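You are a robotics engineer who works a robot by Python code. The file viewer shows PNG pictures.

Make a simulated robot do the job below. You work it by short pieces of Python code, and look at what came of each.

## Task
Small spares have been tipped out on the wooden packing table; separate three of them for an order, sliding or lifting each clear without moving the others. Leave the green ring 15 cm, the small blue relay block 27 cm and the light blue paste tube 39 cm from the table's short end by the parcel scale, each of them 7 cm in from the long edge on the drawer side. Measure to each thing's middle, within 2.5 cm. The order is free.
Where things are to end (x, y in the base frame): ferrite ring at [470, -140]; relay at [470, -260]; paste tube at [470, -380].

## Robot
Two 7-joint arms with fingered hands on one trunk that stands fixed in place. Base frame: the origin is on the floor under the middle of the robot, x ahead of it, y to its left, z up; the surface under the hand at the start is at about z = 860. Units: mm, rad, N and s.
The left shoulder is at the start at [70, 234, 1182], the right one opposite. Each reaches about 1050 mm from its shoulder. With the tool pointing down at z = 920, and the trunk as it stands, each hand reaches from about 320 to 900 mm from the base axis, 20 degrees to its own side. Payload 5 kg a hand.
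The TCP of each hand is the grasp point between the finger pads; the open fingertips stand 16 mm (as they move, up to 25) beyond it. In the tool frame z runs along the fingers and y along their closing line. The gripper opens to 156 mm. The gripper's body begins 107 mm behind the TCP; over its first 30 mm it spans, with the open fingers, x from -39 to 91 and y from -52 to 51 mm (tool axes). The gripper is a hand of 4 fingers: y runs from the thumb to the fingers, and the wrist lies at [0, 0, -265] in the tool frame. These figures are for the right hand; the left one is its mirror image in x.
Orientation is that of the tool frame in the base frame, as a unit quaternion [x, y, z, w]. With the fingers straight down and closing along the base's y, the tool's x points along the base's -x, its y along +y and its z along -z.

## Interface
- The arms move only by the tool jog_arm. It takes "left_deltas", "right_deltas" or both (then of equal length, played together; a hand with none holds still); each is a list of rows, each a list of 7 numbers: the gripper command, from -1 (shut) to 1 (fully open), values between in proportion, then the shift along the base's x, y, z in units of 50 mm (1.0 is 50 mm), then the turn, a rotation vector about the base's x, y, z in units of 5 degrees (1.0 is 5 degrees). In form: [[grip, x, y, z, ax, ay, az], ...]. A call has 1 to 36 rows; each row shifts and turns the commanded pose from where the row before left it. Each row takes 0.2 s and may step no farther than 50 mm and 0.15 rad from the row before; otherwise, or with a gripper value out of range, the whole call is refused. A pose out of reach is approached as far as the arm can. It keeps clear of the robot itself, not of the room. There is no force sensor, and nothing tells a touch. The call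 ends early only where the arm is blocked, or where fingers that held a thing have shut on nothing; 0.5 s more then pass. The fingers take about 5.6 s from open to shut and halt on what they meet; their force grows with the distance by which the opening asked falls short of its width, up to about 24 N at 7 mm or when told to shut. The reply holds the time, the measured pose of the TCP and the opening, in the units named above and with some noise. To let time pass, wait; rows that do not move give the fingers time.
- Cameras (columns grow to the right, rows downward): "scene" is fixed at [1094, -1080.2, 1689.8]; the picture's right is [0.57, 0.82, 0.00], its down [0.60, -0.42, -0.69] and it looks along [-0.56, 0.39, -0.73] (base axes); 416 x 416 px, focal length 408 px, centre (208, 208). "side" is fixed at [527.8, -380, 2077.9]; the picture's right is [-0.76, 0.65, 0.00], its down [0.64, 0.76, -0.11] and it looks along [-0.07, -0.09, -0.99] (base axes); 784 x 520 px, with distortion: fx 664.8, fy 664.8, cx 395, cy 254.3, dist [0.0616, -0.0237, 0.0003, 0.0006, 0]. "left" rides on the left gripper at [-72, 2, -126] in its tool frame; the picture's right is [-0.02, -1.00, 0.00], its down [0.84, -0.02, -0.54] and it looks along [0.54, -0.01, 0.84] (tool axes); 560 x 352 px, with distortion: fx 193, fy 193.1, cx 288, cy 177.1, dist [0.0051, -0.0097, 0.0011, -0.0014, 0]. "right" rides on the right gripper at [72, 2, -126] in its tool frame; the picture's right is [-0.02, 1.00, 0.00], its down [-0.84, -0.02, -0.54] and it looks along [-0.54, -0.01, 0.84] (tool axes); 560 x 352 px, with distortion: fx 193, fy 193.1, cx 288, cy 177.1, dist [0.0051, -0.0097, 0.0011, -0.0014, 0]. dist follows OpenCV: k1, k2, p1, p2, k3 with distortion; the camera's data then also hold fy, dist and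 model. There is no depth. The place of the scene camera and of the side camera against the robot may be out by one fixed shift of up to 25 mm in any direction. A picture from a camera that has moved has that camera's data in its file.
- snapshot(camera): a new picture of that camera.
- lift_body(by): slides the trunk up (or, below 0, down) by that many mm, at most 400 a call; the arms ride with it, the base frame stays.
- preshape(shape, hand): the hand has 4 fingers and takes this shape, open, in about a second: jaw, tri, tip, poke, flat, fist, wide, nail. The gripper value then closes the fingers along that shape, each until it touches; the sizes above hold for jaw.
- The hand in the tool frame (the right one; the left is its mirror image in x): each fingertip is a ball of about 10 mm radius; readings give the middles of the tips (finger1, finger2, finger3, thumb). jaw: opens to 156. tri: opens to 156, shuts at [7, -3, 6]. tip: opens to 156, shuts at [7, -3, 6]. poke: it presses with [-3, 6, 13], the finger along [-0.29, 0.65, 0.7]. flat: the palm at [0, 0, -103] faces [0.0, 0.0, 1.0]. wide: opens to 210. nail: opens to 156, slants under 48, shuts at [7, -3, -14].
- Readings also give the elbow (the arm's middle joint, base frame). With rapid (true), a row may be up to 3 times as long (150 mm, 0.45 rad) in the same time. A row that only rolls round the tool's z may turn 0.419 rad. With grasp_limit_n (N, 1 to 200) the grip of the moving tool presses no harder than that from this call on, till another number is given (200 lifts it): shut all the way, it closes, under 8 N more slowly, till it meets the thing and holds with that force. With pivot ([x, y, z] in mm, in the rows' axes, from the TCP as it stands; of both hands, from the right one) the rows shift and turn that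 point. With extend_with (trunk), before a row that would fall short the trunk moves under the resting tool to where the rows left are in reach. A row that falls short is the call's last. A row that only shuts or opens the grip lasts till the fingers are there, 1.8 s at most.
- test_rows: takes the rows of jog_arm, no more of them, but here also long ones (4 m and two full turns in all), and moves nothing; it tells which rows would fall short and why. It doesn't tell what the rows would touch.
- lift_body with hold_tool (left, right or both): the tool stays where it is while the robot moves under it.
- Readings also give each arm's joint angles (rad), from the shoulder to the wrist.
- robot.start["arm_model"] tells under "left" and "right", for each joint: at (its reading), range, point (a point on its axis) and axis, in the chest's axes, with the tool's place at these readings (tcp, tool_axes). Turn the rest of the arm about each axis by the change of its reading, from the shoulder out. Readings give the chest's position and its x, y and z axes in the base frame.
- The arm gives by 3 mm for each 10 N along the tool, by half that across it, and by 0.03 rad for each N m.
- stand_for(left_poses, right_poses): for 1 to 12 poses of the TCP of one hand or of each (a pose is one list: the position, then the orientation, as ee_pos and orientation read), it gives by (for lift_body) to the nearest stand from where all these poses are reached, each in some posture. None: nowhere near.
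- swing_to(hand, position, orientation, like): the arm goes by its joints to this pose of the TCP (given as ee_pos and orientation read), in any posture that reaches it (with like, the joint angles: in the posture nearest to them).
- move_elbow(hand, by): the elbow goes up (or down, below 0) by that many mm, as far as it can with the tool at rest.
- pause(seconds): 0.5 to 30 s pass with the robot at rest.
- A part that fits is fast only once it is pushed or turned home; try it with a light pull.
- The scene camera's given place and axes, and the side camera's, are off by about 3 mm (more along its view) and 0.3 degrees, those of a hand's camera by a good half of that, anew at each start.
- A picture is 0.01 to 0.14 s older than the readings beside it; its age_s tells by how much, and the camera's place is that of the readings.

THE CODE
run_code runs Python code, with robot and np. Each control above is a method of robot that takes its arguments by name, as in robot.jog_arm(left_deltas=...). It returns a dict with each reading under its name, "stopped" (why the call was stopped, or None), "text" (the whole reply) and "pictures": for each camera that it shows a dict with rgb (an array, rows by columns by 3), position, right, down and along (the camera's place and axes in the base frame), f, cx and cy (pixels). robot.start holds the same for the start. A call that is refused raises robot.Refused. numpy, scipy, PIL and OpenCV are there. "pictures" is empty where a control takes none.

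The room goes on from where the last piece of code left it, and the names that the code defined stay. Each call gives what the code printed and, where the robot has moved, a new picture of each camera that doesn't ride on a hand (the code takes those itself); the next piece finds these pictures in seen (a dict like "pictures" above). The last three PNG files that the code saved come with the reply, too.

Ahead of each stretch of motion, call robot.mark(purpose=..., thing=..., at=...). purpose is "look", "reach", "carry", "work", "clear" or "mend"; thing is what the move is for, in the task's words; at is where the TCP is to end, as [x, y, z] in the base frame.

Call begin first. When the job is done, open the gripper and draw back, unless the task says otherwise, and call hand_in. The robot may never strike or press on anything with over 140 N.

Request:
begin()

```text
The code runs in /workdir/runs/start0.
time: 0.0
left_ee_pos: [616.3, -39.9, 1062.3]
left_orientation: [0.0, 1.0, 0.0, 0.0]
left_gripper_width: 155.8
left_shape: jaw
left_fingertips: [[-21.4, 87.9, 5.6], [21.9, 88.0, 6.0], [22.7, -87.5, 6.5], [-21.9, -89.0, 5.2]]
left_joint angles: [1.6, 0.312, -1.271, 1.279, -1.634, 1.876, -0.607]
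left_elbow: [413.7, 311.5, 1202.4]
right_ee_pos: [392.5, -592.3, 1121.5]
right_orientation: [0.0, 1.0, 0.0, 0.0]
right_gripper_width: 155.9
right_shape: jaw
right_fingertips: [[22.2, 86.7, 6.4], [-21.9, 86.3, 5.7], [-22.5, -86.7, 6.0], [22.1, -85.9, 6.1]]
right_joint angles: [0.485, 2.382, -0.658, 1.719, -0.881, 1.475, 1.225]
right_elbow: [-20.6, -488.5, 1405.3]
trunk travel left (down, up): [-568.0, 372.0]
chest position: [0.5, -0.5, 1181.6]
chest axes: [[1.0, 0.0, -0.0001], [0.0, 1.0, 0.0002], [0.0001, -0.0002, 1.0]]
at 0 s; pictures: scene, side
```

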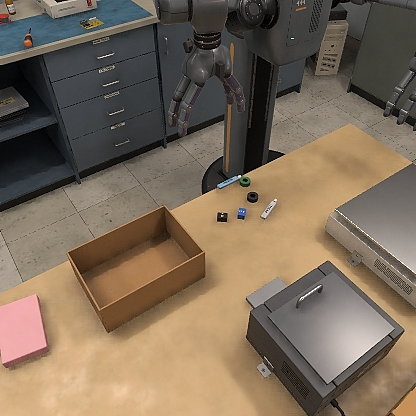

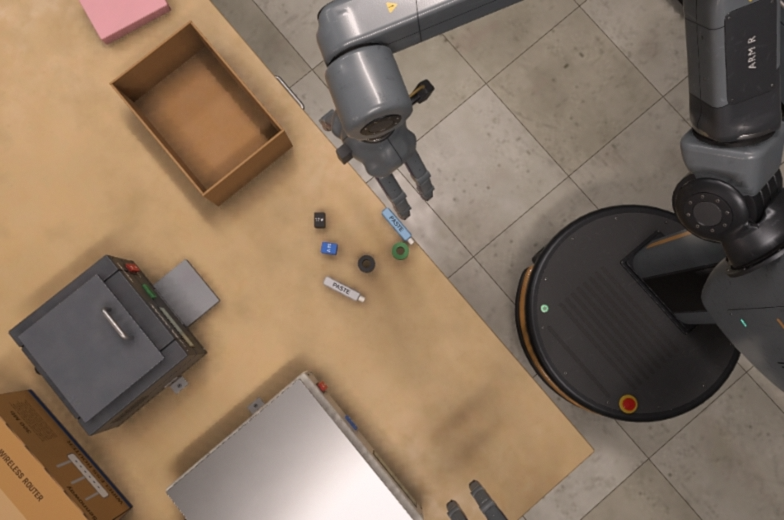

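```python
import cv2
from PIL import Image
print(robot.start.keys())
P=robot.start['pictures']
for k,v in P.items():
    print(k,{a:(b if a!='rgb' else b.shape) for a,b in v.items()})
print(robot.start['arm_model'])
def save(rgb,name,box=None,s=1):
    im=Image.fromarray(rgb)
    if box: im=im.crop(box)
    im=im.resize((int(im.width*s),int(im.height*s)),Image.BICUBIC); im.save(name)
save(P['side']['rgb'],'side.png',(290,180,450,320),6)
save(P['scene']['rgb'],'scene.png',(190,150,300,240),8)
r=robot.snapshot(camera='right'); print(r.keys())
R0=r['pictures']['right']; print({a:(b if a!='rgb' else b.shape) for a,b in R0.items()})
L0=robot.snapshot(camera='left')['pictures']['left']
save(np.vstack([R0['rgb'],L0['rgb']]),'hands.png',None,2)
```

```text
dict_keys(['stopped', 'text', 'time', 'left_ee_pos', 'left_orientation', 'left_gripper_width', 'left_shape', 'left_fingertips', 'left_joint angles', 'left_elbow', 'right_ee_pos', 'right_orientation', 'right_gripper_width', 'right_shape', 'right_fingertips', 'right_joint angles', 'right_elbow', 'trunk travel left (down, up)', 'chest position', 'chest axes', 'pictures', 'arm_model'])
scene {'position': array([ 1094. , -1080.2,  1689.8]), 'right': array([0.5722, 0.8201, 0.    ]), 'down': array([ 0.5965, -0.4162, -0.6862]), 'along': array([-0.5628,  0.3927, -0.7274]), 'f': 408.0, 'cx': 208.0, 'cy': 208.0, 'age_s': 0.119, 'rgb': (416, 416, 3)}
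right {'position': array([ 320.4, -592.3, 1248.5]), 'right': array([2.500e-02, 9.997e-01, 6.000e-04]), 'down': array([ 0.8385, -0.0213,  0.5445]), 'along': array([ 0.5443, -0.0131, -0.8388]), 'f': 193.0, 'cx': 288.0, 'cy': 177.1, 'fy': 193.1, 'dist': array([ 0.0051, -0.0097,  0.0011, -0.0014,  0.    ]), 'model': 'radial', 'age_s': 0.019, 'rgb': (352, 560, 3)}
left {'position': array([ 687.9,  -37.7, 1189. ]), 'right': array([ 0.0228, -0.9997,  0.0021]), 'down': array([-0.8376, -0.018 ,  0.546 ]), 'along': array([-0.5458, -0.0141, -0.8378]), 'f': 193.0, 'cx': 288.0, 'cy': 177.1, 'fy': 193.1, 'dist': array([ 0.0051, -0.0097,  0.0011, -0.0014,  0.    ]), 'model': 'radial', 'age_s': 0.038, 'rgb': (352, 560, 3)}
side {'position': array([ 527.8, -380. , 2077.9]), 'right': array([-0.7632,  0.6462,  0.    ]), 'down': array([ 0.6421,  0.7584, -0.1117]), 'along': array([-0.0722, -0.0853, -0.9937]), 'f': 664.8, 'cx': 395.0, 'cy': 254.3, 'fy': 664.8, 'dist': array([ 0.0616, -0.0237,  0.0003,  0.0006,  0.    ]), 'model': 'radial', 'age_s': 0.104, 'rgb': (520, 784, 3)}
{'left': {'at': [1.60117, 0.31189, -1.2699, 1.27968, -1.63363, 1.87605, -0.60825], 'range': [[-1.15192, 2.96706], [-0.40143, 2.56563], [-2.56563, 2.56563], [0.03491, 2.51327], [-2.86234, 2.86234], [-2.00713, 2.00713], [-3.00197, 3.00197]], 'point': [[69.8, 157.2, 0.1], [69.8, 233.8, 0.0], [170.1, 266.2, 3.1], [413.5, 311.8, 20.3], [514.4, 224.2, 59.0], [615.3, -39.5, 145.4], [615.3, -39.5, 90.4]], 'axis': [[0.0, -1.0, 0.0002], [-0.0305, 0.0002, 0.9995], [-0.9513, -0.3069, -0.029], [0.12, -0.2822, -0.9518], [-0.5449, 0.7827, -0.3008], [0.8207, 0.5714, 0.0], [-0.0002, 0.0002, 1.0]], 'slides': [False, False, False, False, False, False, False], 'tcp': [615.4, -39.5, -119.2], 'tool_axes': [[-1.0, 0.0, -0.0002], [0.0, 1.0, -0.0002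], [0.0002, -0.0002, -1.0]]}, 'right': {'at': [0.48607, 2.38168, -0.65712, 1.7188, -0.88087, 1.47393, 1.22557], 'range': [[-1.15192, 2.96706], [-0.40143, 2.56563], [-2.56563, 2.56563], [0.03491, 2.51327], [-2.86234, 2.86234], [-2.00713, 2.00713], [-3.00197, 3.00197]], 'point': [[69.8, -156.7, 0.1], [69.8, -233.3, 0.1], [34.1, -305.9, 67.7], [-19.7, -489.9, 225.3], [100.3, -559.9, 233.1], [392.4, -592.7, 205.3], [392.4, -592.7, 150.3]], 'axis': [[0.0, -1.0, 0.0002], [-0.8841, -0.0001, -0.4672], [-0.3387, -0.6888, 0.641], [0.2852, 0.5741, 0.7675], [0.9368, -0.3364, -0.0965], [0.3379, 0.9412, -0.0002], [0.0001, -0.0002, -1.0]], 'slides': [False, False, False, False, False, False, False], 'tcp': [392.4, -592.8, -59.3], 'tool_axes': [[-1.0, -0.0005, -0.0001], [-0.0005, 1.0, -0.0002], [0.0001, -0.0002, -1.0]]}}
dict_keys(['stopped', 'text', 'taken', 'pictures'])
{'position': array([ 320.4, -592.3, 1248.5]), 'right': array([2.500e-02, 9.997e-01, 6.000e-04]), 'down': array([ 0.8385, -0.0213,  0.5445]), 'along': array([ 0.5443, -0.0131, -0.8388]), 'f': 193.0, 'cx': 288.0, 'cy': 177.1, 'fy': 193.1, 'dist': array([ 0.0051, -0.0097,  0.0011, -0.0014,  0.    ]), 'model': 'radial', 'age_s': 0.019, 'rgb': (352, 560, 3)}
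at 0 s; pictures: side.png, scene.png, hands.png
```

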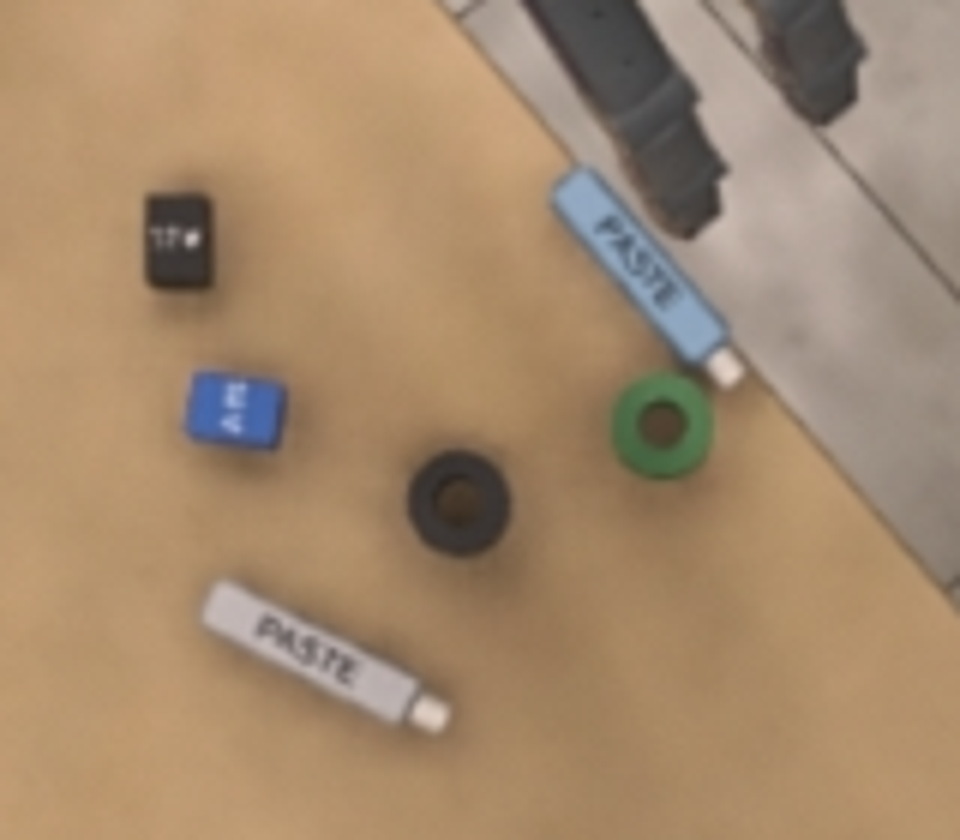

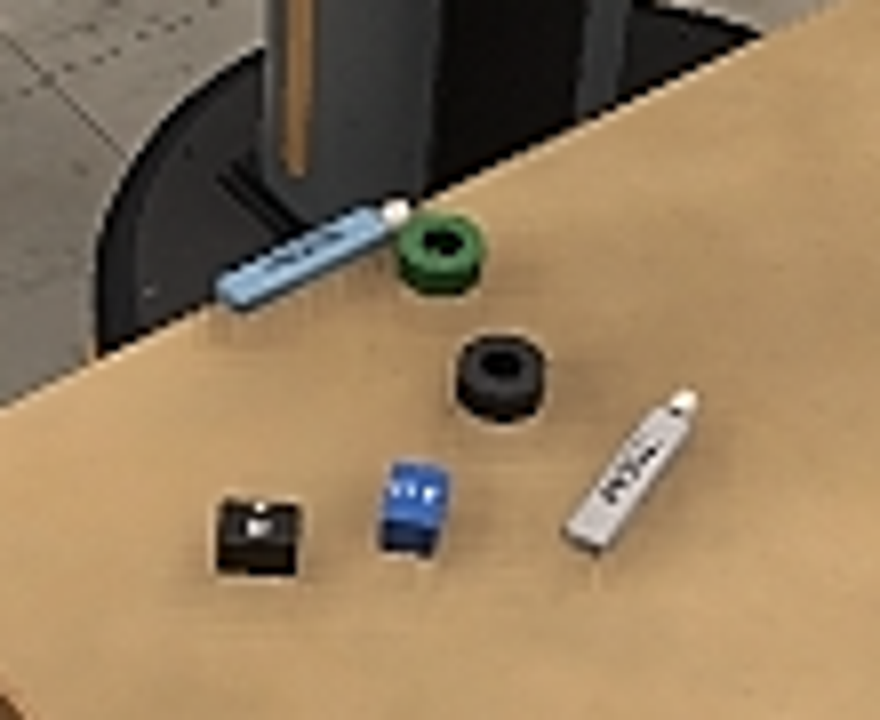

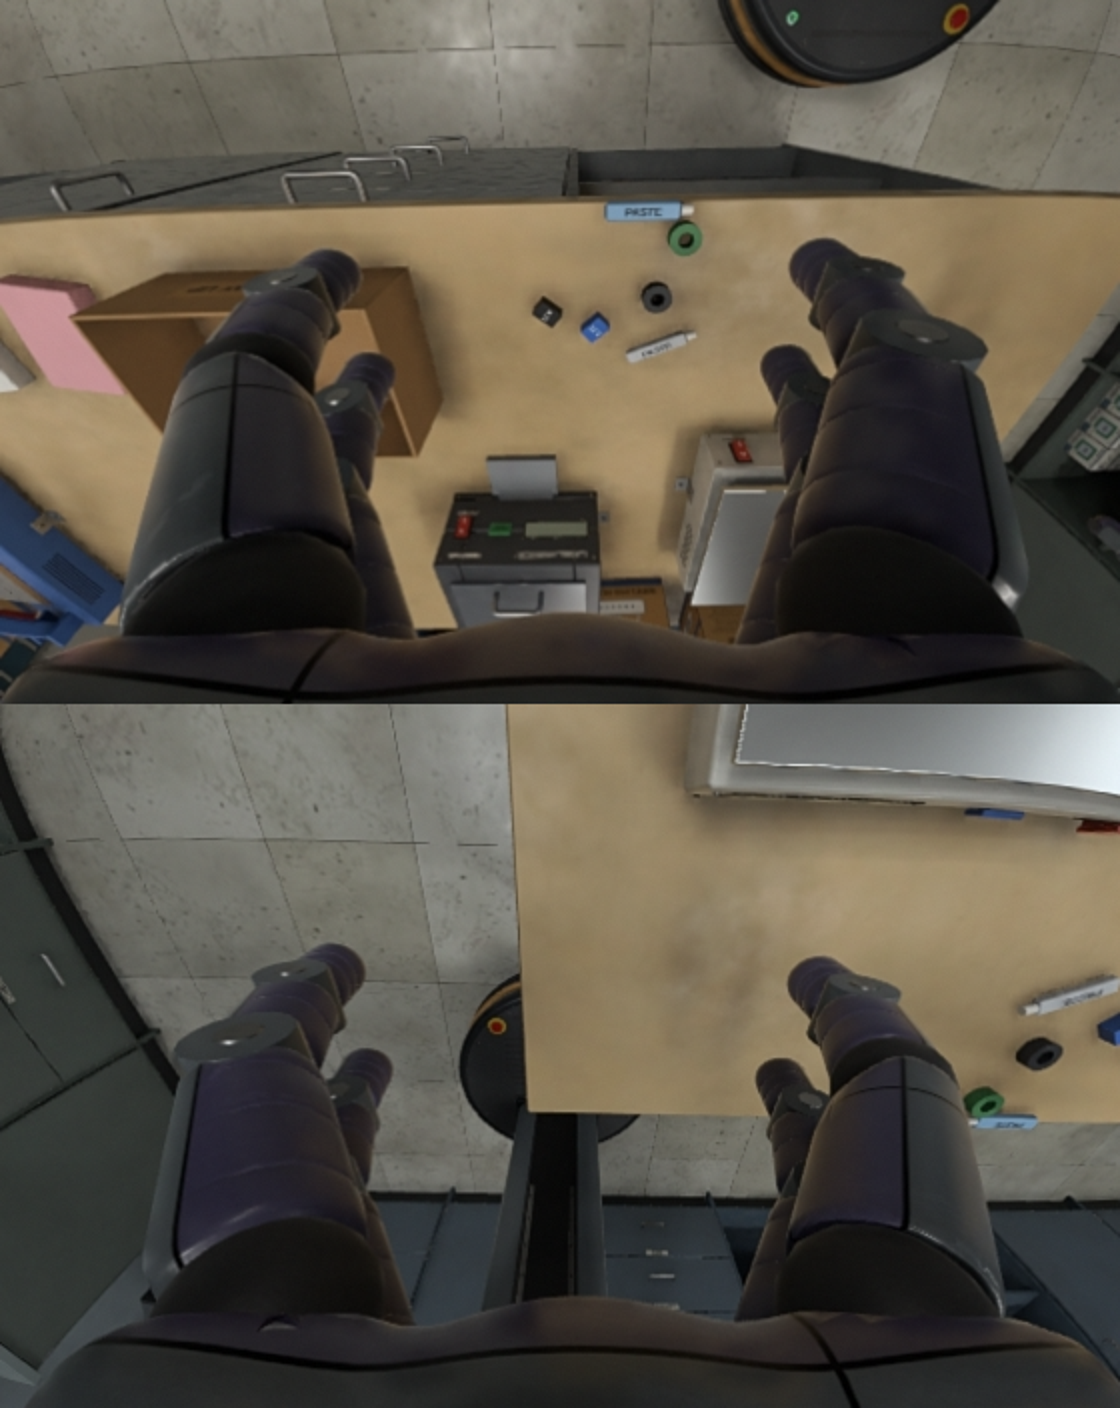

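```python
from scipy.spatial.transform import Rotation as Rot
def K(c): return np.array([[c['f'],0,c['cx']],[0,c.get('fy',c['f']),c['cy']],[0,0,1.]])
def D(c): return np.array(c.get('dist',np.zeros(5)),float)
def ray(c,u,v):
    p=cv2.undistortPoints(np.array([[[u,v]]],float),K(c),D(c))[0,0]
    d=p[0]*c['right']+p[1]*c['down']+c['along']; return d/np.linalg.norm(d)
def onz(c,u,v,z):
    d=ray(c,u,v); return c['position']+d*(z-c['position'][2])/d[2]
def proj(c,X):
    X=np.atleast_2d(np.array(X,float))-c['position']
    Y=np.stack([X@c['right'],X@c['down'],X@c['along']],1)
    return cv2.projectPoints(Y,np.zeros(3),np.zeros(3),K(c),D(c))[0][:,0]
def tri(obs):
    A=np.zeros((3,3));b=np.zeros(3)
    for c,u,v in obs:
        d=ray(c,u,v);M=np.eye(3)-np.outer(d,d);A+=M;b+=M@c['position']
    X=np.linalg.solve(A,b)
    return X,[np.round(proj(c,X)[0]-[u,v],1) for c,u,v in obs]
np.set_printoptions(suppress=True,precision=2)
def avg(cam,n=6):
    ps=[robot.snapshot(camera=cam)['pictures'][cam] for i in range(n)]
    c=dict(ps[0]); c['rgb']=np.mean([p['rgb'].astype(float) for p in ps],0).round().astype(np.uint8)
    for k in ['position','right','down','along']: c[k]=np.mean([p[k] for p in ps],0)
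    return c
R0=avg('right');L0=avg('left');S0=avg('side');C0=avg('scene')
save(R0['rgb'],'r.png',(255,90,365,190),9)
save(L0['rgb'],'l.png',(470,125,560,225),9)
save(S0['rgb'],'side.png',(300,195,430,315),8)
```

```text
at 0 s; pictures: r.png, l.png, side.png
```

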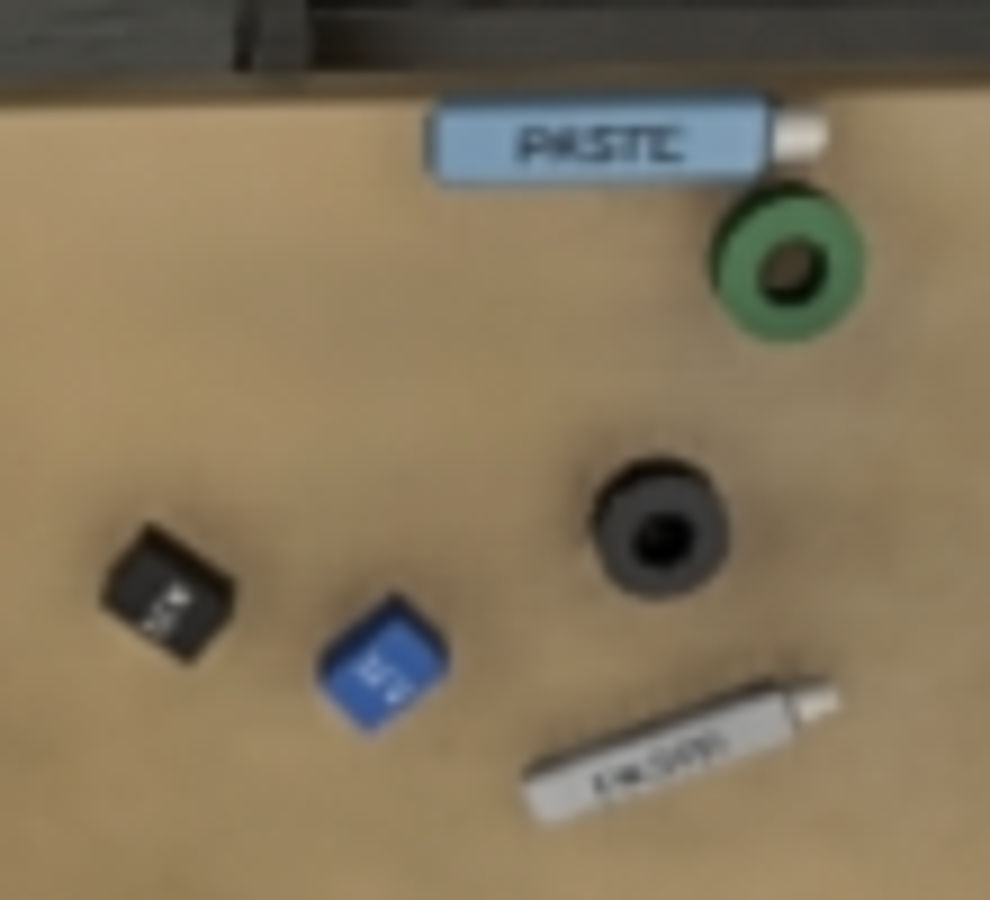

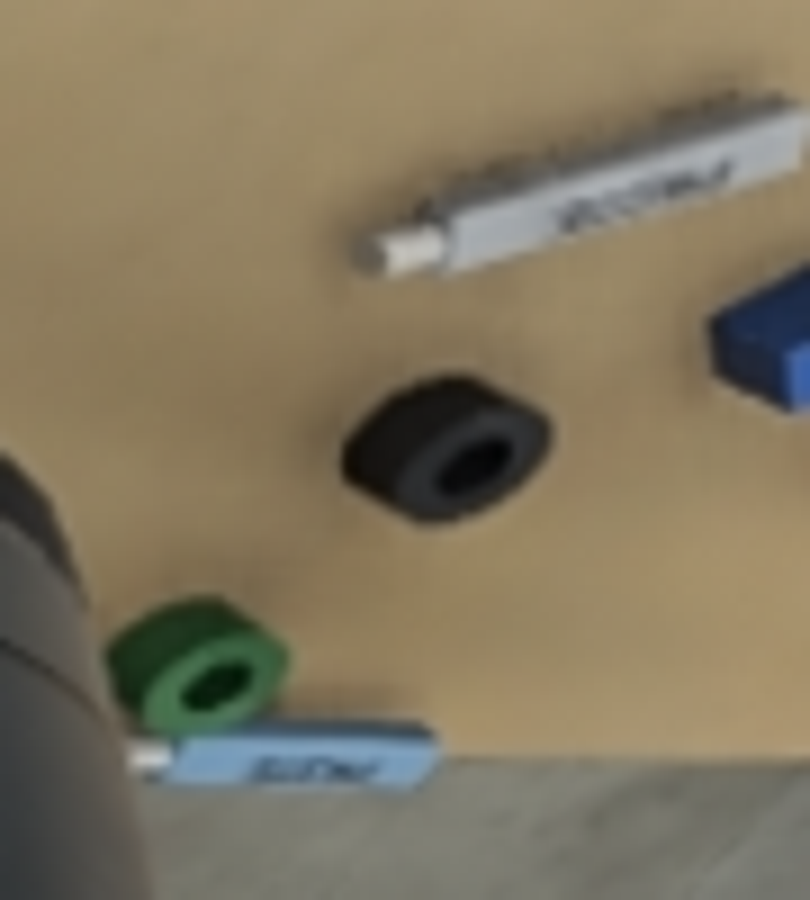

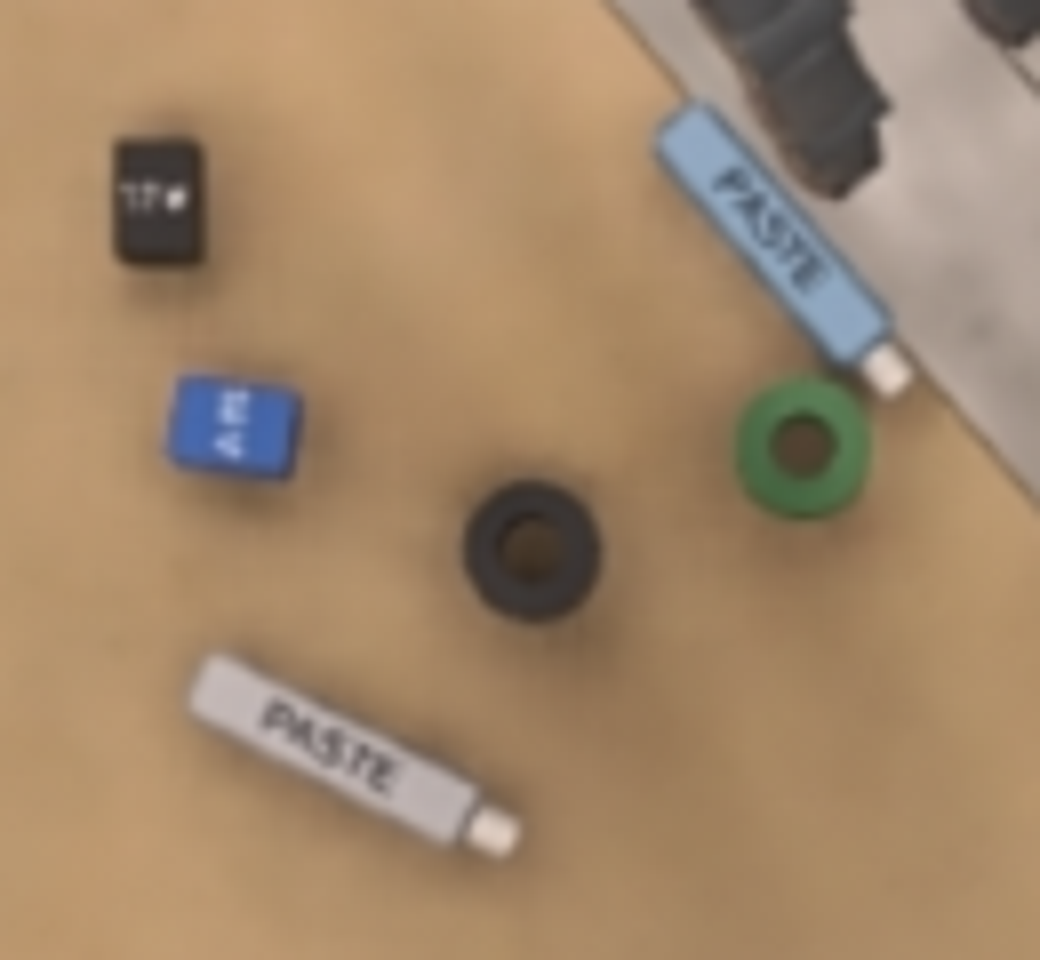

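```python
def px(box,s): return lambda u,v:(box[0]+u/s-0.5,box[1]+v/s-0.5)
r_=px((255,90),9); l_=px((470,125),9); s_=px((300,195),8); c_=px((190,150),8)
pts={'green':[(792,270),(216,685),(803,445),(442,241)],'black':[(663,538),(474,465),(533,548),(502,364)],
'gcap':[(817,700),(408,251),(493,831),(684,402)],'gtext':[(660,760),(645,199),(331,747),(630,472)],'btext':[(601,145),(313,769),(772,232),(304,250)]}
for k,(a,b,c,d) in pts.items():
    X,e=tri([(R0,*r_(*a)),(L0,*l_(*b))])
    X2,e2=tri([(S0,*s_(*c)),(C0,*c_(*d))])
    print(k,X,e,'| fixed',X2,e2,'| side',onz(S0,*s_(*c),X[2]))
print('tube corners R',[onz(R0,*r_(*p),871) for p in [(437,108),(768,100),(768,178),(437,184),(829,135)]])
print('tube corners S',[onz(S0,*s_(*p),871) for p in [(700,96),(896,325),(846,369),(650,138),(902,387)]])
print('edge R',[onz(R0,*r_(*p),860) for p in [(0,112),(400,102),(900,92)]])
print('relay R',[onz(R0,*r_(*p),876) for p in [(398,616),(449,668),(369,738),(319,684)]])
print('relay S',[onz(S0,*s_(*p),876) for p in [(177,372),(303,388),(293,480),(165,463)]])
print('black relay S',[onz(S0,*s_(*p),876) for p in [(113,138),(203,138),(205,265),(113,265)]])
print('green S',[onz(S0,*s_(*p),874) for p in [(736,447),(871,447),(803,378),(803,517)]])
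print('corner L',onz(L0,527/2-.5,(1111-704)/2-.5,860),'S',onz(S0,594,450,860))
```

```text
green [ 432.4  -488.13  872.67] [array([ 0.4, -0.5]), array([ 0.5, -0.3])] | fixed [ 428.43 -483.62  871.45] [array([-0., -0.]), array([-0., -0.])] | side [ 428.48 -483.56  872.67]
black [ 495.29 -510.68  872.58] [array([ 0.2, -0.3]), array([ 0.5, -0.2])] | fixed [ 490.57 -505.53  870.6 ] [array([-0. , -0.1]), array([0., 0.])] | side [ 490.68 -505.29  872.58]
gcap [ 543.65 -466.7   867.42] [array([ 0.2, -0.2]), array([ 0.4, -0.2])] | fixed [ 539.07 -462.14  866.6 ] [array([-0.,  0.]), array([-0., -0.])] | side [ 538.96 -462.17  867.42]
gtext [ 558.52 -506.03  871.4 ] [array([ 0. , -0.1]), array([ 0.1, -0.1])] | fixed [ 554.82 -500.65  867.58] [array([-0., -0.]), array([ 0., -0.])] | side [ 554.75 -500.26  871.4 ]
btext [ 405.56 -531.18  872.14] [array([ 0.3, -0.5]), array([ 0.5, -0.2])] | fixed [ 401.45 -526.35  868.94] [array([ 0. , -0.2]), array([0.1, 0. ])] | side [ 402.05 -525.72  872.14]
tube corners R [array([ 398.5 , -565.93,  871.  ]), array([ 398.56, -497.66,  871.  ]), array([ 414.24, -495.78,  871.  ]), array([ 413.79, -565.68,  871.  ]), array([ 405.8, -484.1,  871. ])]
tube corners S [array([ 394.12, -560.72,  871.  ]), array([ 394.18, -491.05,  871.  ]), array([ 409.5, -490.7,  871. ]), array([ 409.22, -560.67,  871.  ]), array([ 402.42, -479.26,  871.  ])]
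edge R [array([ 399.34, -658.12,  860.  ]), array([ 399.37, -573.04,  860.  ]), array([ 399.88, -467.1 ,  860.  ])]
relay R [array([ 513.35, -573.7 ,  876.  ]), array([ 527.92, -561.14,  876.  ]), array([ 547.48, -580.8 ,  876.  ]), array([ 531.62, -593.04,  876.  ])]
relay S [array([ 526.77, -588.2 ,  876.  ]), array([ 507.23, -566.84,  876.  ]), array([ 522.43, -552.09,  876.  ]), array([ 542.13, -573.87,  876.  ])]
black relay S [array([ 503.53, -639.28,  876.  ]), array([ 487.82, -626.  ,  876.  ]), array([ 506.2 , -603.07,  876.  ]), array([ 522.21, -616.62,  876.  ])]
green S [array([ 440.54, -492.97,  874.  ]), array([ 417.06, -473.08,  874.  ]), array([ 418.63, -495.19,  874.  ]), array([ 439.27, -470.86,  874.  ])]
corner L [403.61  10.83 860.  ] S [395.85   8.04 860.  ]
at 0 s; pictures: none, as the robot has not moved
```

```python
robot.mark(purpose='reach',thing='green ring',at=[432,-488,875])
r=robot.preshape(shape='nail',hand='right'); print(r['text'])
R1=avg('right',3); save(R1['rgb'],'r.png',None,2)
```

```text
time: 0.9
left_ee_pos: [616.3, -39.9, 1062.3]
left_orientation: [0.0, 1.0, 0.0, 0.0]
left_gripper_width: 155.8
left_shape: jaw
left_fingertips: [[-21.4, 87.9, 5.6], [21.9, 88.0, 6.0], [22.7, -87.5, 6.5], [-21.9, -89.0, 5.2]]
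left_joint angles: [1.6, 0.312, -1.271, 1.279, -1.634, 1.876, -0.609]
left_elbow: [413.7, 311.5, 1202.4]
right_ee_pos: [392.5, -592.3, 1121.5]
right_orientation: [0.0, 1.0, 0.0, 0.0]
right_gripper_width: 155.9
right_shape: nail
right_fingertips: [[22.2, 86.7, 6.4], [-21.9, 86.3, 5.7], [-22.5, -86.7, 6.0], [22.1, -85.9, 6.1]]
right_joint angles: [0.485, 2.382, -0.658, 1.719, -0.881, 1.475, 1.225]
right_elbow: [-20.6, -488.5, 1405.3]
trunk travel left (down, up): [-568.0, 372.0]
chest position: [0.5, -0.5, 1181.6]
chest axes: [[1.0, 0.0, -0.0001], [0.0, 1.0, 0.0002], [0.0001, -0.0002, 1.0]]
at 1 s; pictures: scene, side, r.png
```

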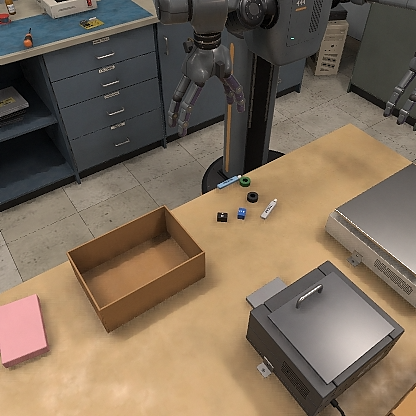

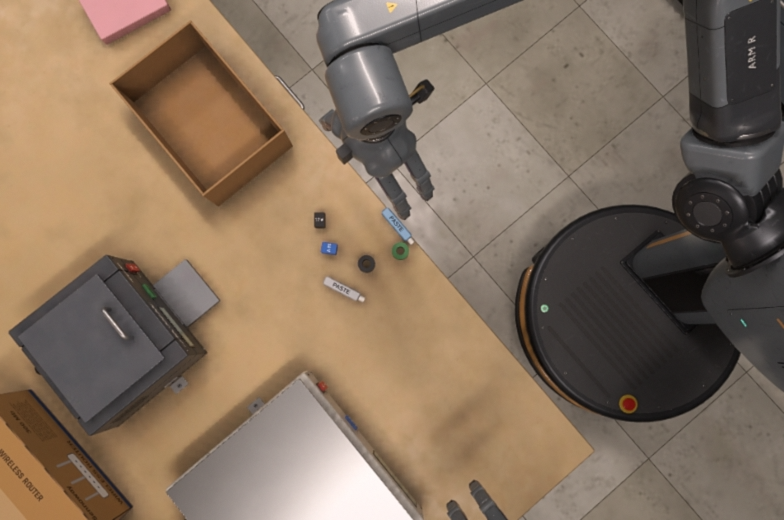

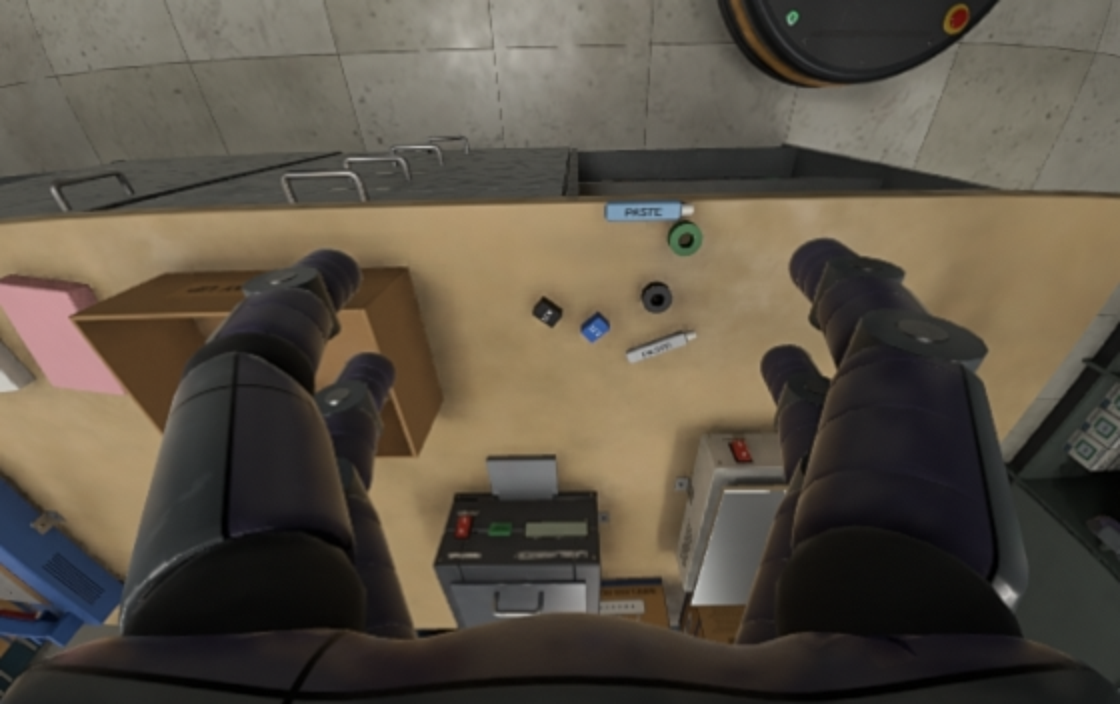

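```python
from scipy.spatial.transform import Slerp
DOWN=Rot.from_quat([0,1,0,0])
def ori(yaw,tilt=0,roll=0):
    # tilt>0: tool +x side lower
    return Rot.from_euler('z',yaw,degrees=True)*DOWN*Rot.from_euler('y',-tilt,degrees=True)*Rot.from_euler('x',roll,degrees=True)
def G(w): return float(np.clip(w/78-1,-1,1))
st={'r':r}
def cur(): return np.array(st['r']['right_ee_pos'],float),Rot.from_quat(st['r']['right_orientation'])
def rows_from(poses,p0=None,R0_=None):
    p,R=cur()
    if p0 is not None: p,R=p0,R0_
    rows=[]
    for g,q,Q in poses:
        rows.append([float(g),*((np.array(q)-p)/50).tolist(),*(np.degrees((Q*R.inv()).as_rotvec())/5).tolist()]); p,R=np.array(q),Q
    return rows
def ease(n): 
    t=np.arange(1,n+1)/n; return 0.5*t+0.5*(3*t**2-2*t**3)
def line(p0,Ra,p1,Rb,n,g):
    sl=Slerp([0,1],Rot.concatenate([Ra,Rb]))
    return [(g,np.array(p0)+(np.array(p1)-p0)*s,sl(min(s,1))) for s in ease(n)]
def show(r):
    for k in ['stopped','time','right_ee_pos','right_orientation','right_gripper_width','right_fingertips','right_joint angles','right_elbow']: print(k,r.get(k))
    p,R=cur(); print('tips',np.round(p+R.apply(np.array(r['right_fingertips'])),1).tolist())
def go(poses,**kw):
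    r=robot.jog_arm(right_deltas=rows_from(poses),**kw); st['r']=r; show(r); return r
print(ori(0,20).apply([1,0,0]))
p,R=cur()
ps=line(p,R,[446,-480,975],ori(33),20,G(43))
print(robot.test_rows(right_deltas=rows_from(ps+[(G(43),[450,-475,880],ori(35,20))]))['text'])
go(ps)
R1=avg('right',4); save(R1['rgb'],'r.png',None,2)
c=avg('scene',4); save(c['rgb'],'c.png',(190,70,320,240),6)
```

```text
[-0.94  0.   -0.34]
every row is in reach
right fingertips at the last pose, as now bent (base frame): [[385.0, -415.0, 868.0], [418.0, -392.0, 883.0], [518.0, -534.0, 883.0], [484.0, -558.0, 868.0]]
stopped None
time 5.4
right_ee_pos [445.6, -480.5, 978.1]
right_orientation [-0.285, 0.959, 0.0, 0.0]
right_gripper_width 42.5
right_fingertips [[21.7, 31.7, -13.7], [-22.4, 30.4, -13.7], [-21.6, -30.7, -14.5], [21.7, -30.7, -14.1]]
right_joint angles [0.374, 2.087, -0.546, 1.932, -1.15, 1.304, 1.063]
right_elbow [37.5, -546.7, 1341.8]
tips [[410.1, -465.8, 991.8], [447.8, -442.8, 991.8], [480.5, -494.4, 992.6], [444.2, -518.1, 992.2]]
at 5 s; pictures: scene, side, r.png, c.png
```

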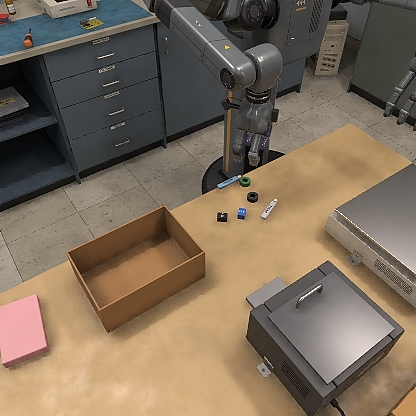

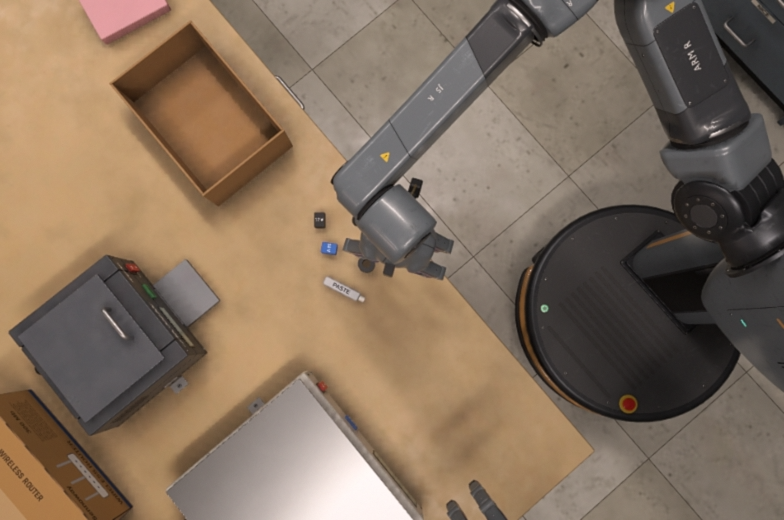

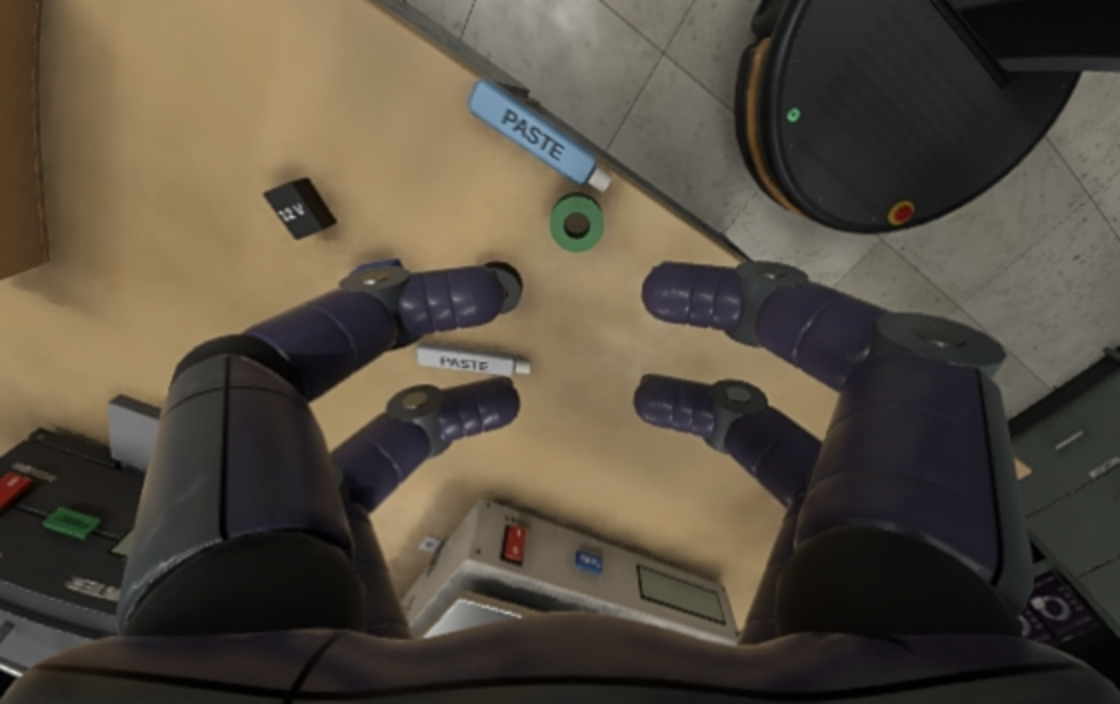

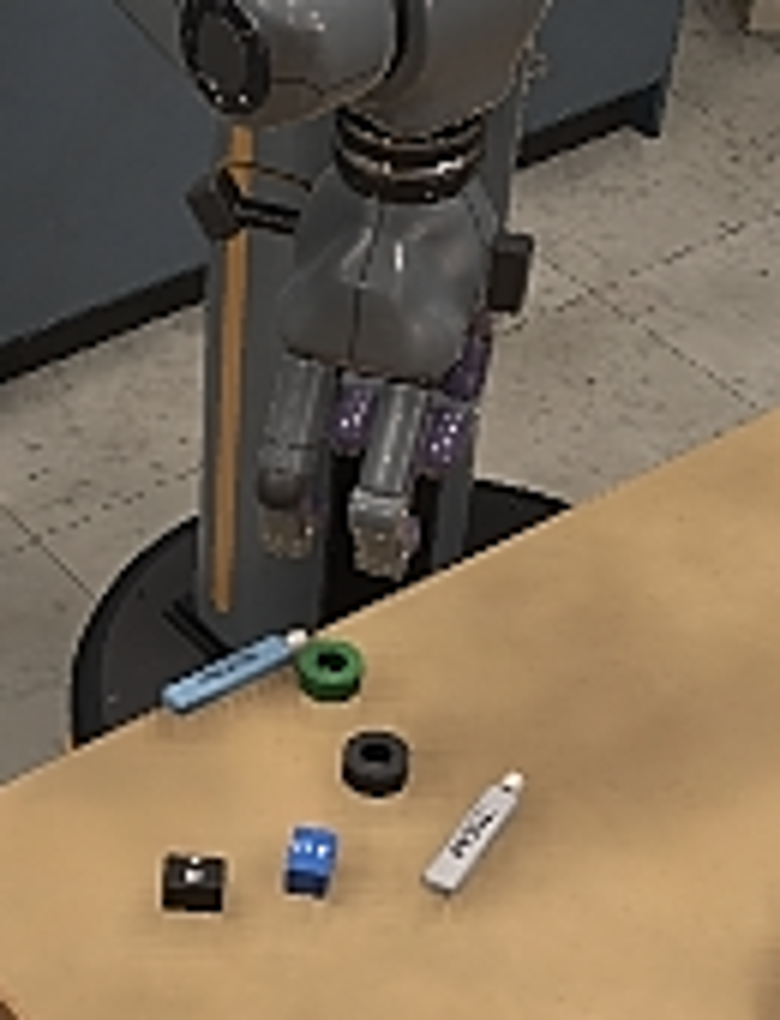

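```python
from PIL import ImageDraw
def overlay(c,name,box,s,curves=[],balls=[]):
    im=Image.fromarray(c['rgb']).crop(box); im=im.resize((im.width*s,im.height*s),Image.BICUBIC)
    im=Image.fromarray((255*(np.array(im)/255.)**0.7).astype(np.uint8))
    d=ImageDraw.Draw(im)
    cs=list(curves)
    for b in balls:
        n=b-c['position'];n/=np.linalg.norm(n);a=np.cross(n,[0.3,1,0.1]);a/=np.linalg.norm(a);e=np.cross(n,a)
        t=np.linspace(0,2*np.pi,40); cs.append(b+10*(np.outer(np.cos(t),a)+np.outer(np.sin(t),e)))
    for X in cs:
        uv=(proj(c,X)+0.5-np.array(box[:2]))*s
        d.line([tuple(x) for x in uv],fill=(255,0,0),width=1)
    im.save(name)
def circ(x,y,z,r): t=np.linspace(0,2*np.pi,50); return np.stack([x+r*np.cos(t),y+r*np.sin(t),0*t+z],1)
def tips():
    p,R=cur(); return p+R.apply(np.array(st['r']['right_fingertips']))
R1=avg('right',8); print(R1['position'],cur()[0]+cur()[1].apply([72,2,-126]))
overlay(R1,'r.png',(185,115,395,230),6,balls=tips())
overlay(R1,'r2.png',(225,30,325,135),10,curves=[circ(432.4,-488.1,873,15.5),circ(432.4,-488.1,873,7.5),circ(432.4,-488.1,860,15.5)])
```

```text
[ 385.  -519.2 1103.8] [ 384.19 -518.15 1104.1 ]
at 5 s; pictures: r.png, r2.png
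```

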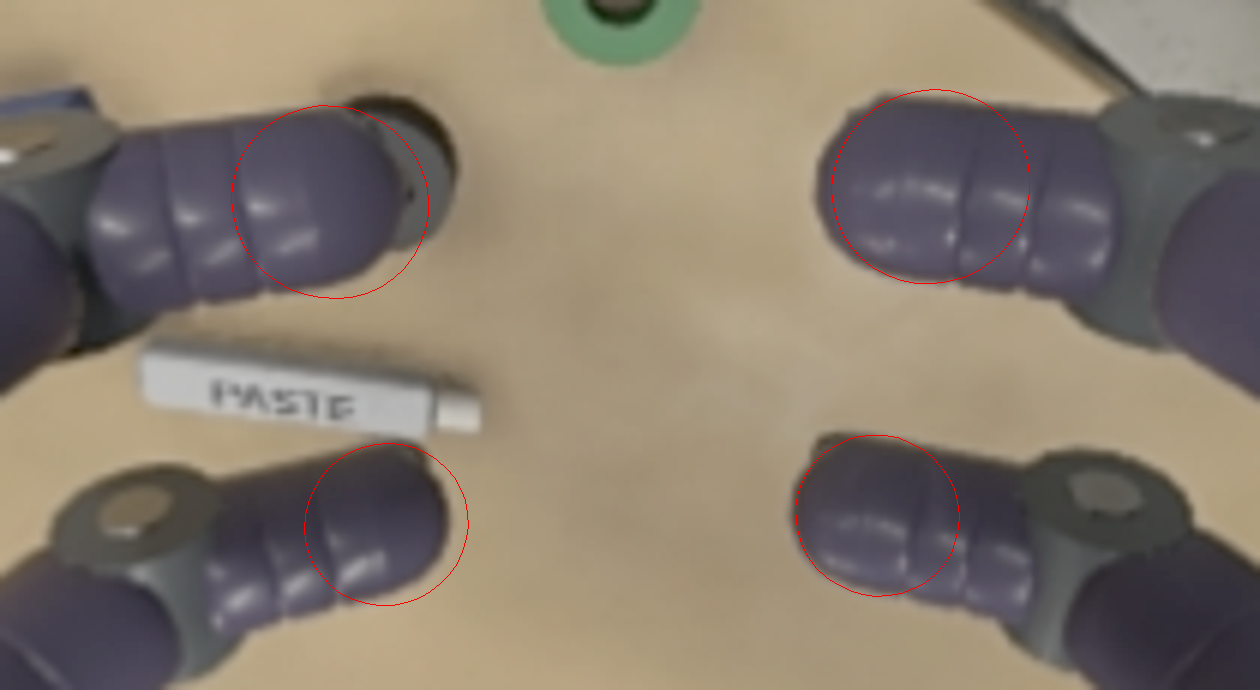

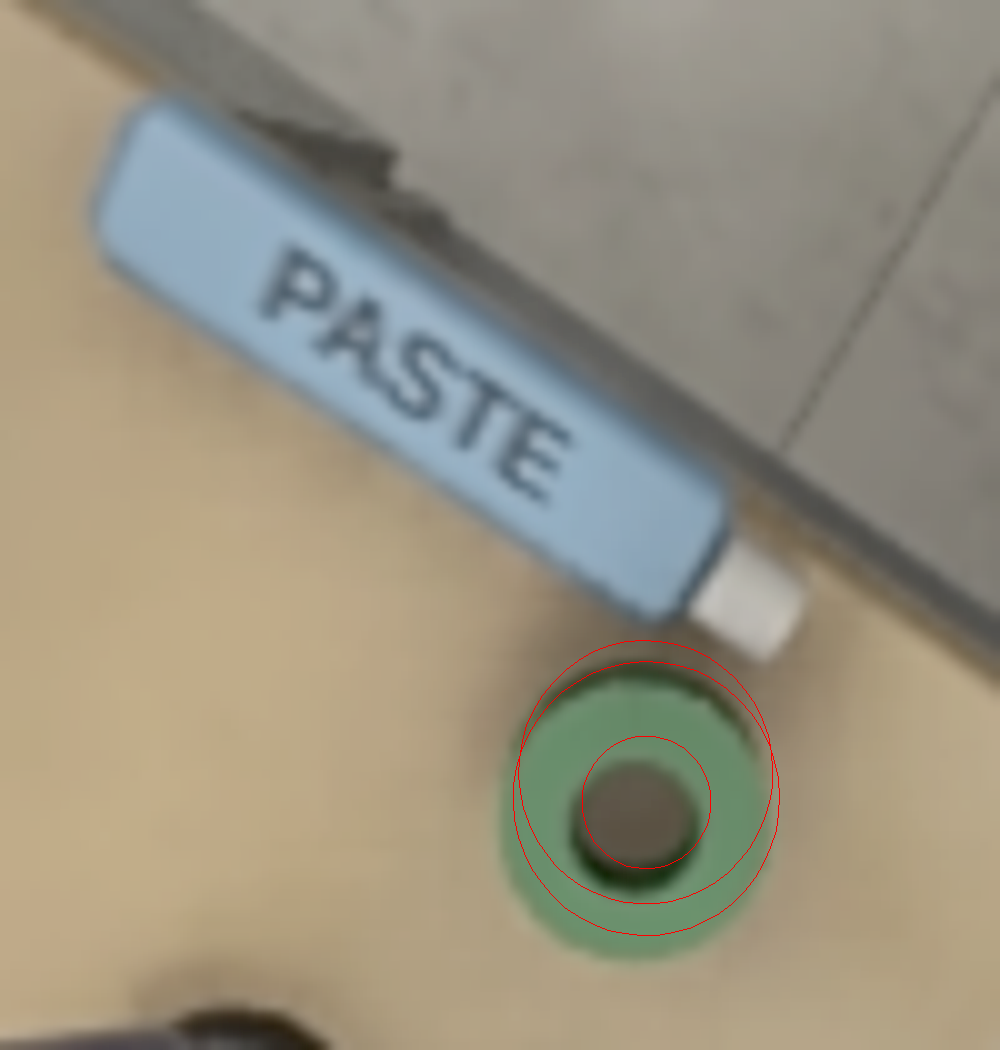

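```python
def fix(c):
    c=dict(c); c['position']=c['position']+1.7*c['right']; return c
R0f,R1f=fix(R0),fix(R1)
q_=px((225,30),10)
print('ring',onz(R1f,*q_(635,824),873),onz(R0f,*r_(792,270),873),tri([(R1f,*q_(635,824)),(R0f,*r_(792,270)),(L0,*l_(216,685))]))
print('tube',[onz(R1f,*q_(*p),871) for p in [(150,103),(725,520),(665,628),(85,238),(785,632)]])
print('edge',[onz(R1f,*q_(*p),860) for p in [(0,0),(850,575),(1000,680)]])
ring=np.array([433.5,-486.3])
def dcyl(P,c,r,z1):
    h=np.maximum(np.linalg.norm(P[:,:2]-c,axis=1)-r,0); v=np.maximum(P[:,2]-z1,0); return np.hypot(h,v)
def dbox(P,c,ang,hx,hy,z1):
    Q=Rot.from_euler('z',-ang,degrees=True).apply(P-[*c,0]); 
    return np.linalg.norm(np.stack([np.maximum(abs(Q[:,0])-hx,0),np.maximum(abs(Q[:,1])-hy,0),np.maximum(P[:,2]-z1,0)],1),axis=1)
def fingers(w):
    L=[]
    for x in (22,-22):
        for s in (1,-1):
            for t in np.linspace(0,60,21): L.append([x,s*(w/2+10+t*.72),-14-t*.69])
    return np.array(L)
OB={'blackring':lambda P:dcyl(P,[495.5,-509.5],16,875),'tube':lambda P:dbox(P,[407,-529.5],0,8,35,871),'cap':lambda P:dbox(P,[407,-488.5],0,5,6,870),
'grey':lambda P:dbox(P,[557,-499],20,8,41,871),'blackrelay':lambda P:dbox(P,[509.5,-625],51,14.5,10.5,877)}
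for a in (25,30,35,40,45,50,55):
  for tl in (0,10,15,20):
    R=ori(a,tl); T=np.array([*ring,871])-R.apply([22,0,-14])
    P=np.vstack([T+R.apply(fingers(w)) for w in (43,31,20)])
    P2=np.vstack([T+R.apply(fingers(w)) for w in (43,31)])
    print(a,tl,{k:round(f(P2).min()-10,1) for k,f in OB.items() if k in('blackring','tube','cap')})
```

```text
ring [ 434.18 -486.57  873.  ] [ 433.28 -487.08  873.  ] (array([ 433.15, -486.68,  873.58]), [array([ 0.4, -0.7]), array([0.3, 0. ]), array([ 0.5, -0.3])])
tube [array([ 400.46, -563.33,  871.  ]), array([ 401.88, -494.94,  871.  ]), array([ 414.57, -494.7 ,  871.  ]), array([ 414.3 , -564.34,  871.  ]), array([ 407.85, -483.03,  871.  ])]
edge [array([ 401.26, -581.85,  860.  ]), array([ 399.93, -478.43,  860.  ]), array([ 399.92, -456.67,  860.  ])]
25 0 {'blackring': np.float64(-10.0), 'tube': np.float64(19.3), 'cap': np.float64(12.1)}
25 10 {'blackring': np.float64(-6.4), 'tube': np.float64(19.3), 'cap': np.float64(12.1)}
25 15 {'blackring': np.float64(-2.6), 'tube': np.float64(19.3), 'cap': np.float64(12.1)}
25 20 {'blackring': np.float64(1.1), 'tube': np.float64(19.3), 'cap': np.float64(12.1)}
30 0 {'blackring': np.float64(-9.9), 'tube': np.float64(20.8), 'cap': np.float64(10.3)}
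30 10 {'blackring': np.float64(-4.9), 'tube': np.float64(20.8), 'cap': np.float64(10.3)}
30 15 {'blackring': np.float64(-1.8), 'tube': np.float64(20.8), 'cap': np.float64(10.3)}
30 20 {'blackring': np.float64(1.6), 'tube': np.float64(20.8), 'cap': np.float64(10.3)}
35 0 {'blackring': np.float64(-7.1), 'tube': np.float64(19.3), 'cap': np.float64(8.4)}
35 10 {'blackring': np.float64(-2.0), 'tube': np.float64(19.3), 'cap': np.float64(8.4)}
35 15 {'blackring': np.float64(0.6), 'tube': np.float64(19.3), 'cap': np.float64(8.4)}
35 20 {'blackring': np.float64(3.3), 'tube': np.float64(19.3), 'cap': np.float64(8.4)}
40 0 {'blackring': np.float64(-3.5), 'tube': np.float64(17.8), 'cap': np.float64(6.6)}
40 10 {'blackring': np.float64(1.1), 'tube': np.float64(17.8), 'cap': np.float64(6.6)}
40 15 {'blackring': np.float64(3.5), 'tube': np.float64(17.8), 'cap': np.float64(6.6)}
40 20 {'blackring': np.float64(6.0), 'tube': np.float64(17.8), 'cap': np.float64(6.6)}
45 0 {'blackring': np.float64(0.5), 'tube': np.float64(16.2), 'cap': np.float64(4.7)}
45 10 {'blackring': np.float64(4.5), 'tube': np.float64(16.2), 'cap': np.float64(4.7)}
45 15 {'blackring': np.float64(6.7), 'tube': np.float64(16.2), 'cap': np.float64(4.7)}
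45 20 {'blackring': np.float64(8.8), 'tube': np.float64(16.2), 'cap': np.float64(4.7)}
50 0 {'blackring': np.float64(4.9), 'tube': np.float64(14.6), 'cap': np.float64(2.8)}
50 10 {'blackring': np.float64(6.4), 'tube': np.float64(14.6), 'cap': np.float64(2.8)}
50 15 {'blackring': np.float64(7.0), 'tube': np.float64(14.6), 'cap': np.float64(2.8)}
50 20 {'blackring': np.float64(7.5), 'tube': np.float64(14.6), 'cap': np.float64(2.8)}
55 0 {'blackring': np.float64(2.8), 'tube': np.float64(12.8), 'cap': np.float64(0.9)}
55 10 {'blackring': np.float64(3.8), 'tube': np.float64(12.8), 'cap': np.float64(0.9)}
55 15 {'blackring': np.float64(4.3), 'tube': np.float64(12.8), 'cap': np.float64(0.9)}
55 20 {'blackring': np.float64(4.8), 'tube': np.float64(12.8), 'cap': np.float64(0.9)}
at 5 s; pictures: none, as the robot has not moved
```

```python
PIN=np.array([22,0,-14.])
Rg=ori(43,15); ring=np.array([433.7,-486.6])
Tg=np.array([*ring,871])-Rg.apply(PIN)
robot.mark(purpose='reach',thing='green ring',at=Tg.round().tolist())
p,R=cur()
ps=line(p,R,Tg+[0,0,24],Rg,7,G(43))
go(ps)
R2=fix(avg('right',6))
overlay(R2,'r.png',(190,60,390,220),6,balls=tips(),curves=[circ(*ring,873,15.5),circ(*ring,873,7.5),circ(495.5,-509.5,874,15.5)])
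print(Tg)
```

```text
stopped None
time 7.2
right_ee_pos [451.1, -471.5, 886.1]
right_orientation [-0.363, 0.923, 0.047, 0.119]
right_gripper_width 42.5
right_fingertips [[21.7, 31.7, -13.7], [-22.4, 30.4, -13.7], [-21.6, -30.7, -14.5], [21.7, -30.7, -14.1]]
right_joint angles [0.548, 2.049, -0.953, 1.986, -1.093, 0.925, 0.723]
right_elbow [14.5, -555.5, 1313.4]
tips [[411.6, -465.0, 893.9], [443.7, -436.9, 905.0], [484.6, -482.3, 905.6], [454.0, -510.7, 894.2]]
[ 451.89 -469.64  863.17]
at 7 s; pictures: scene, side, r.png
```

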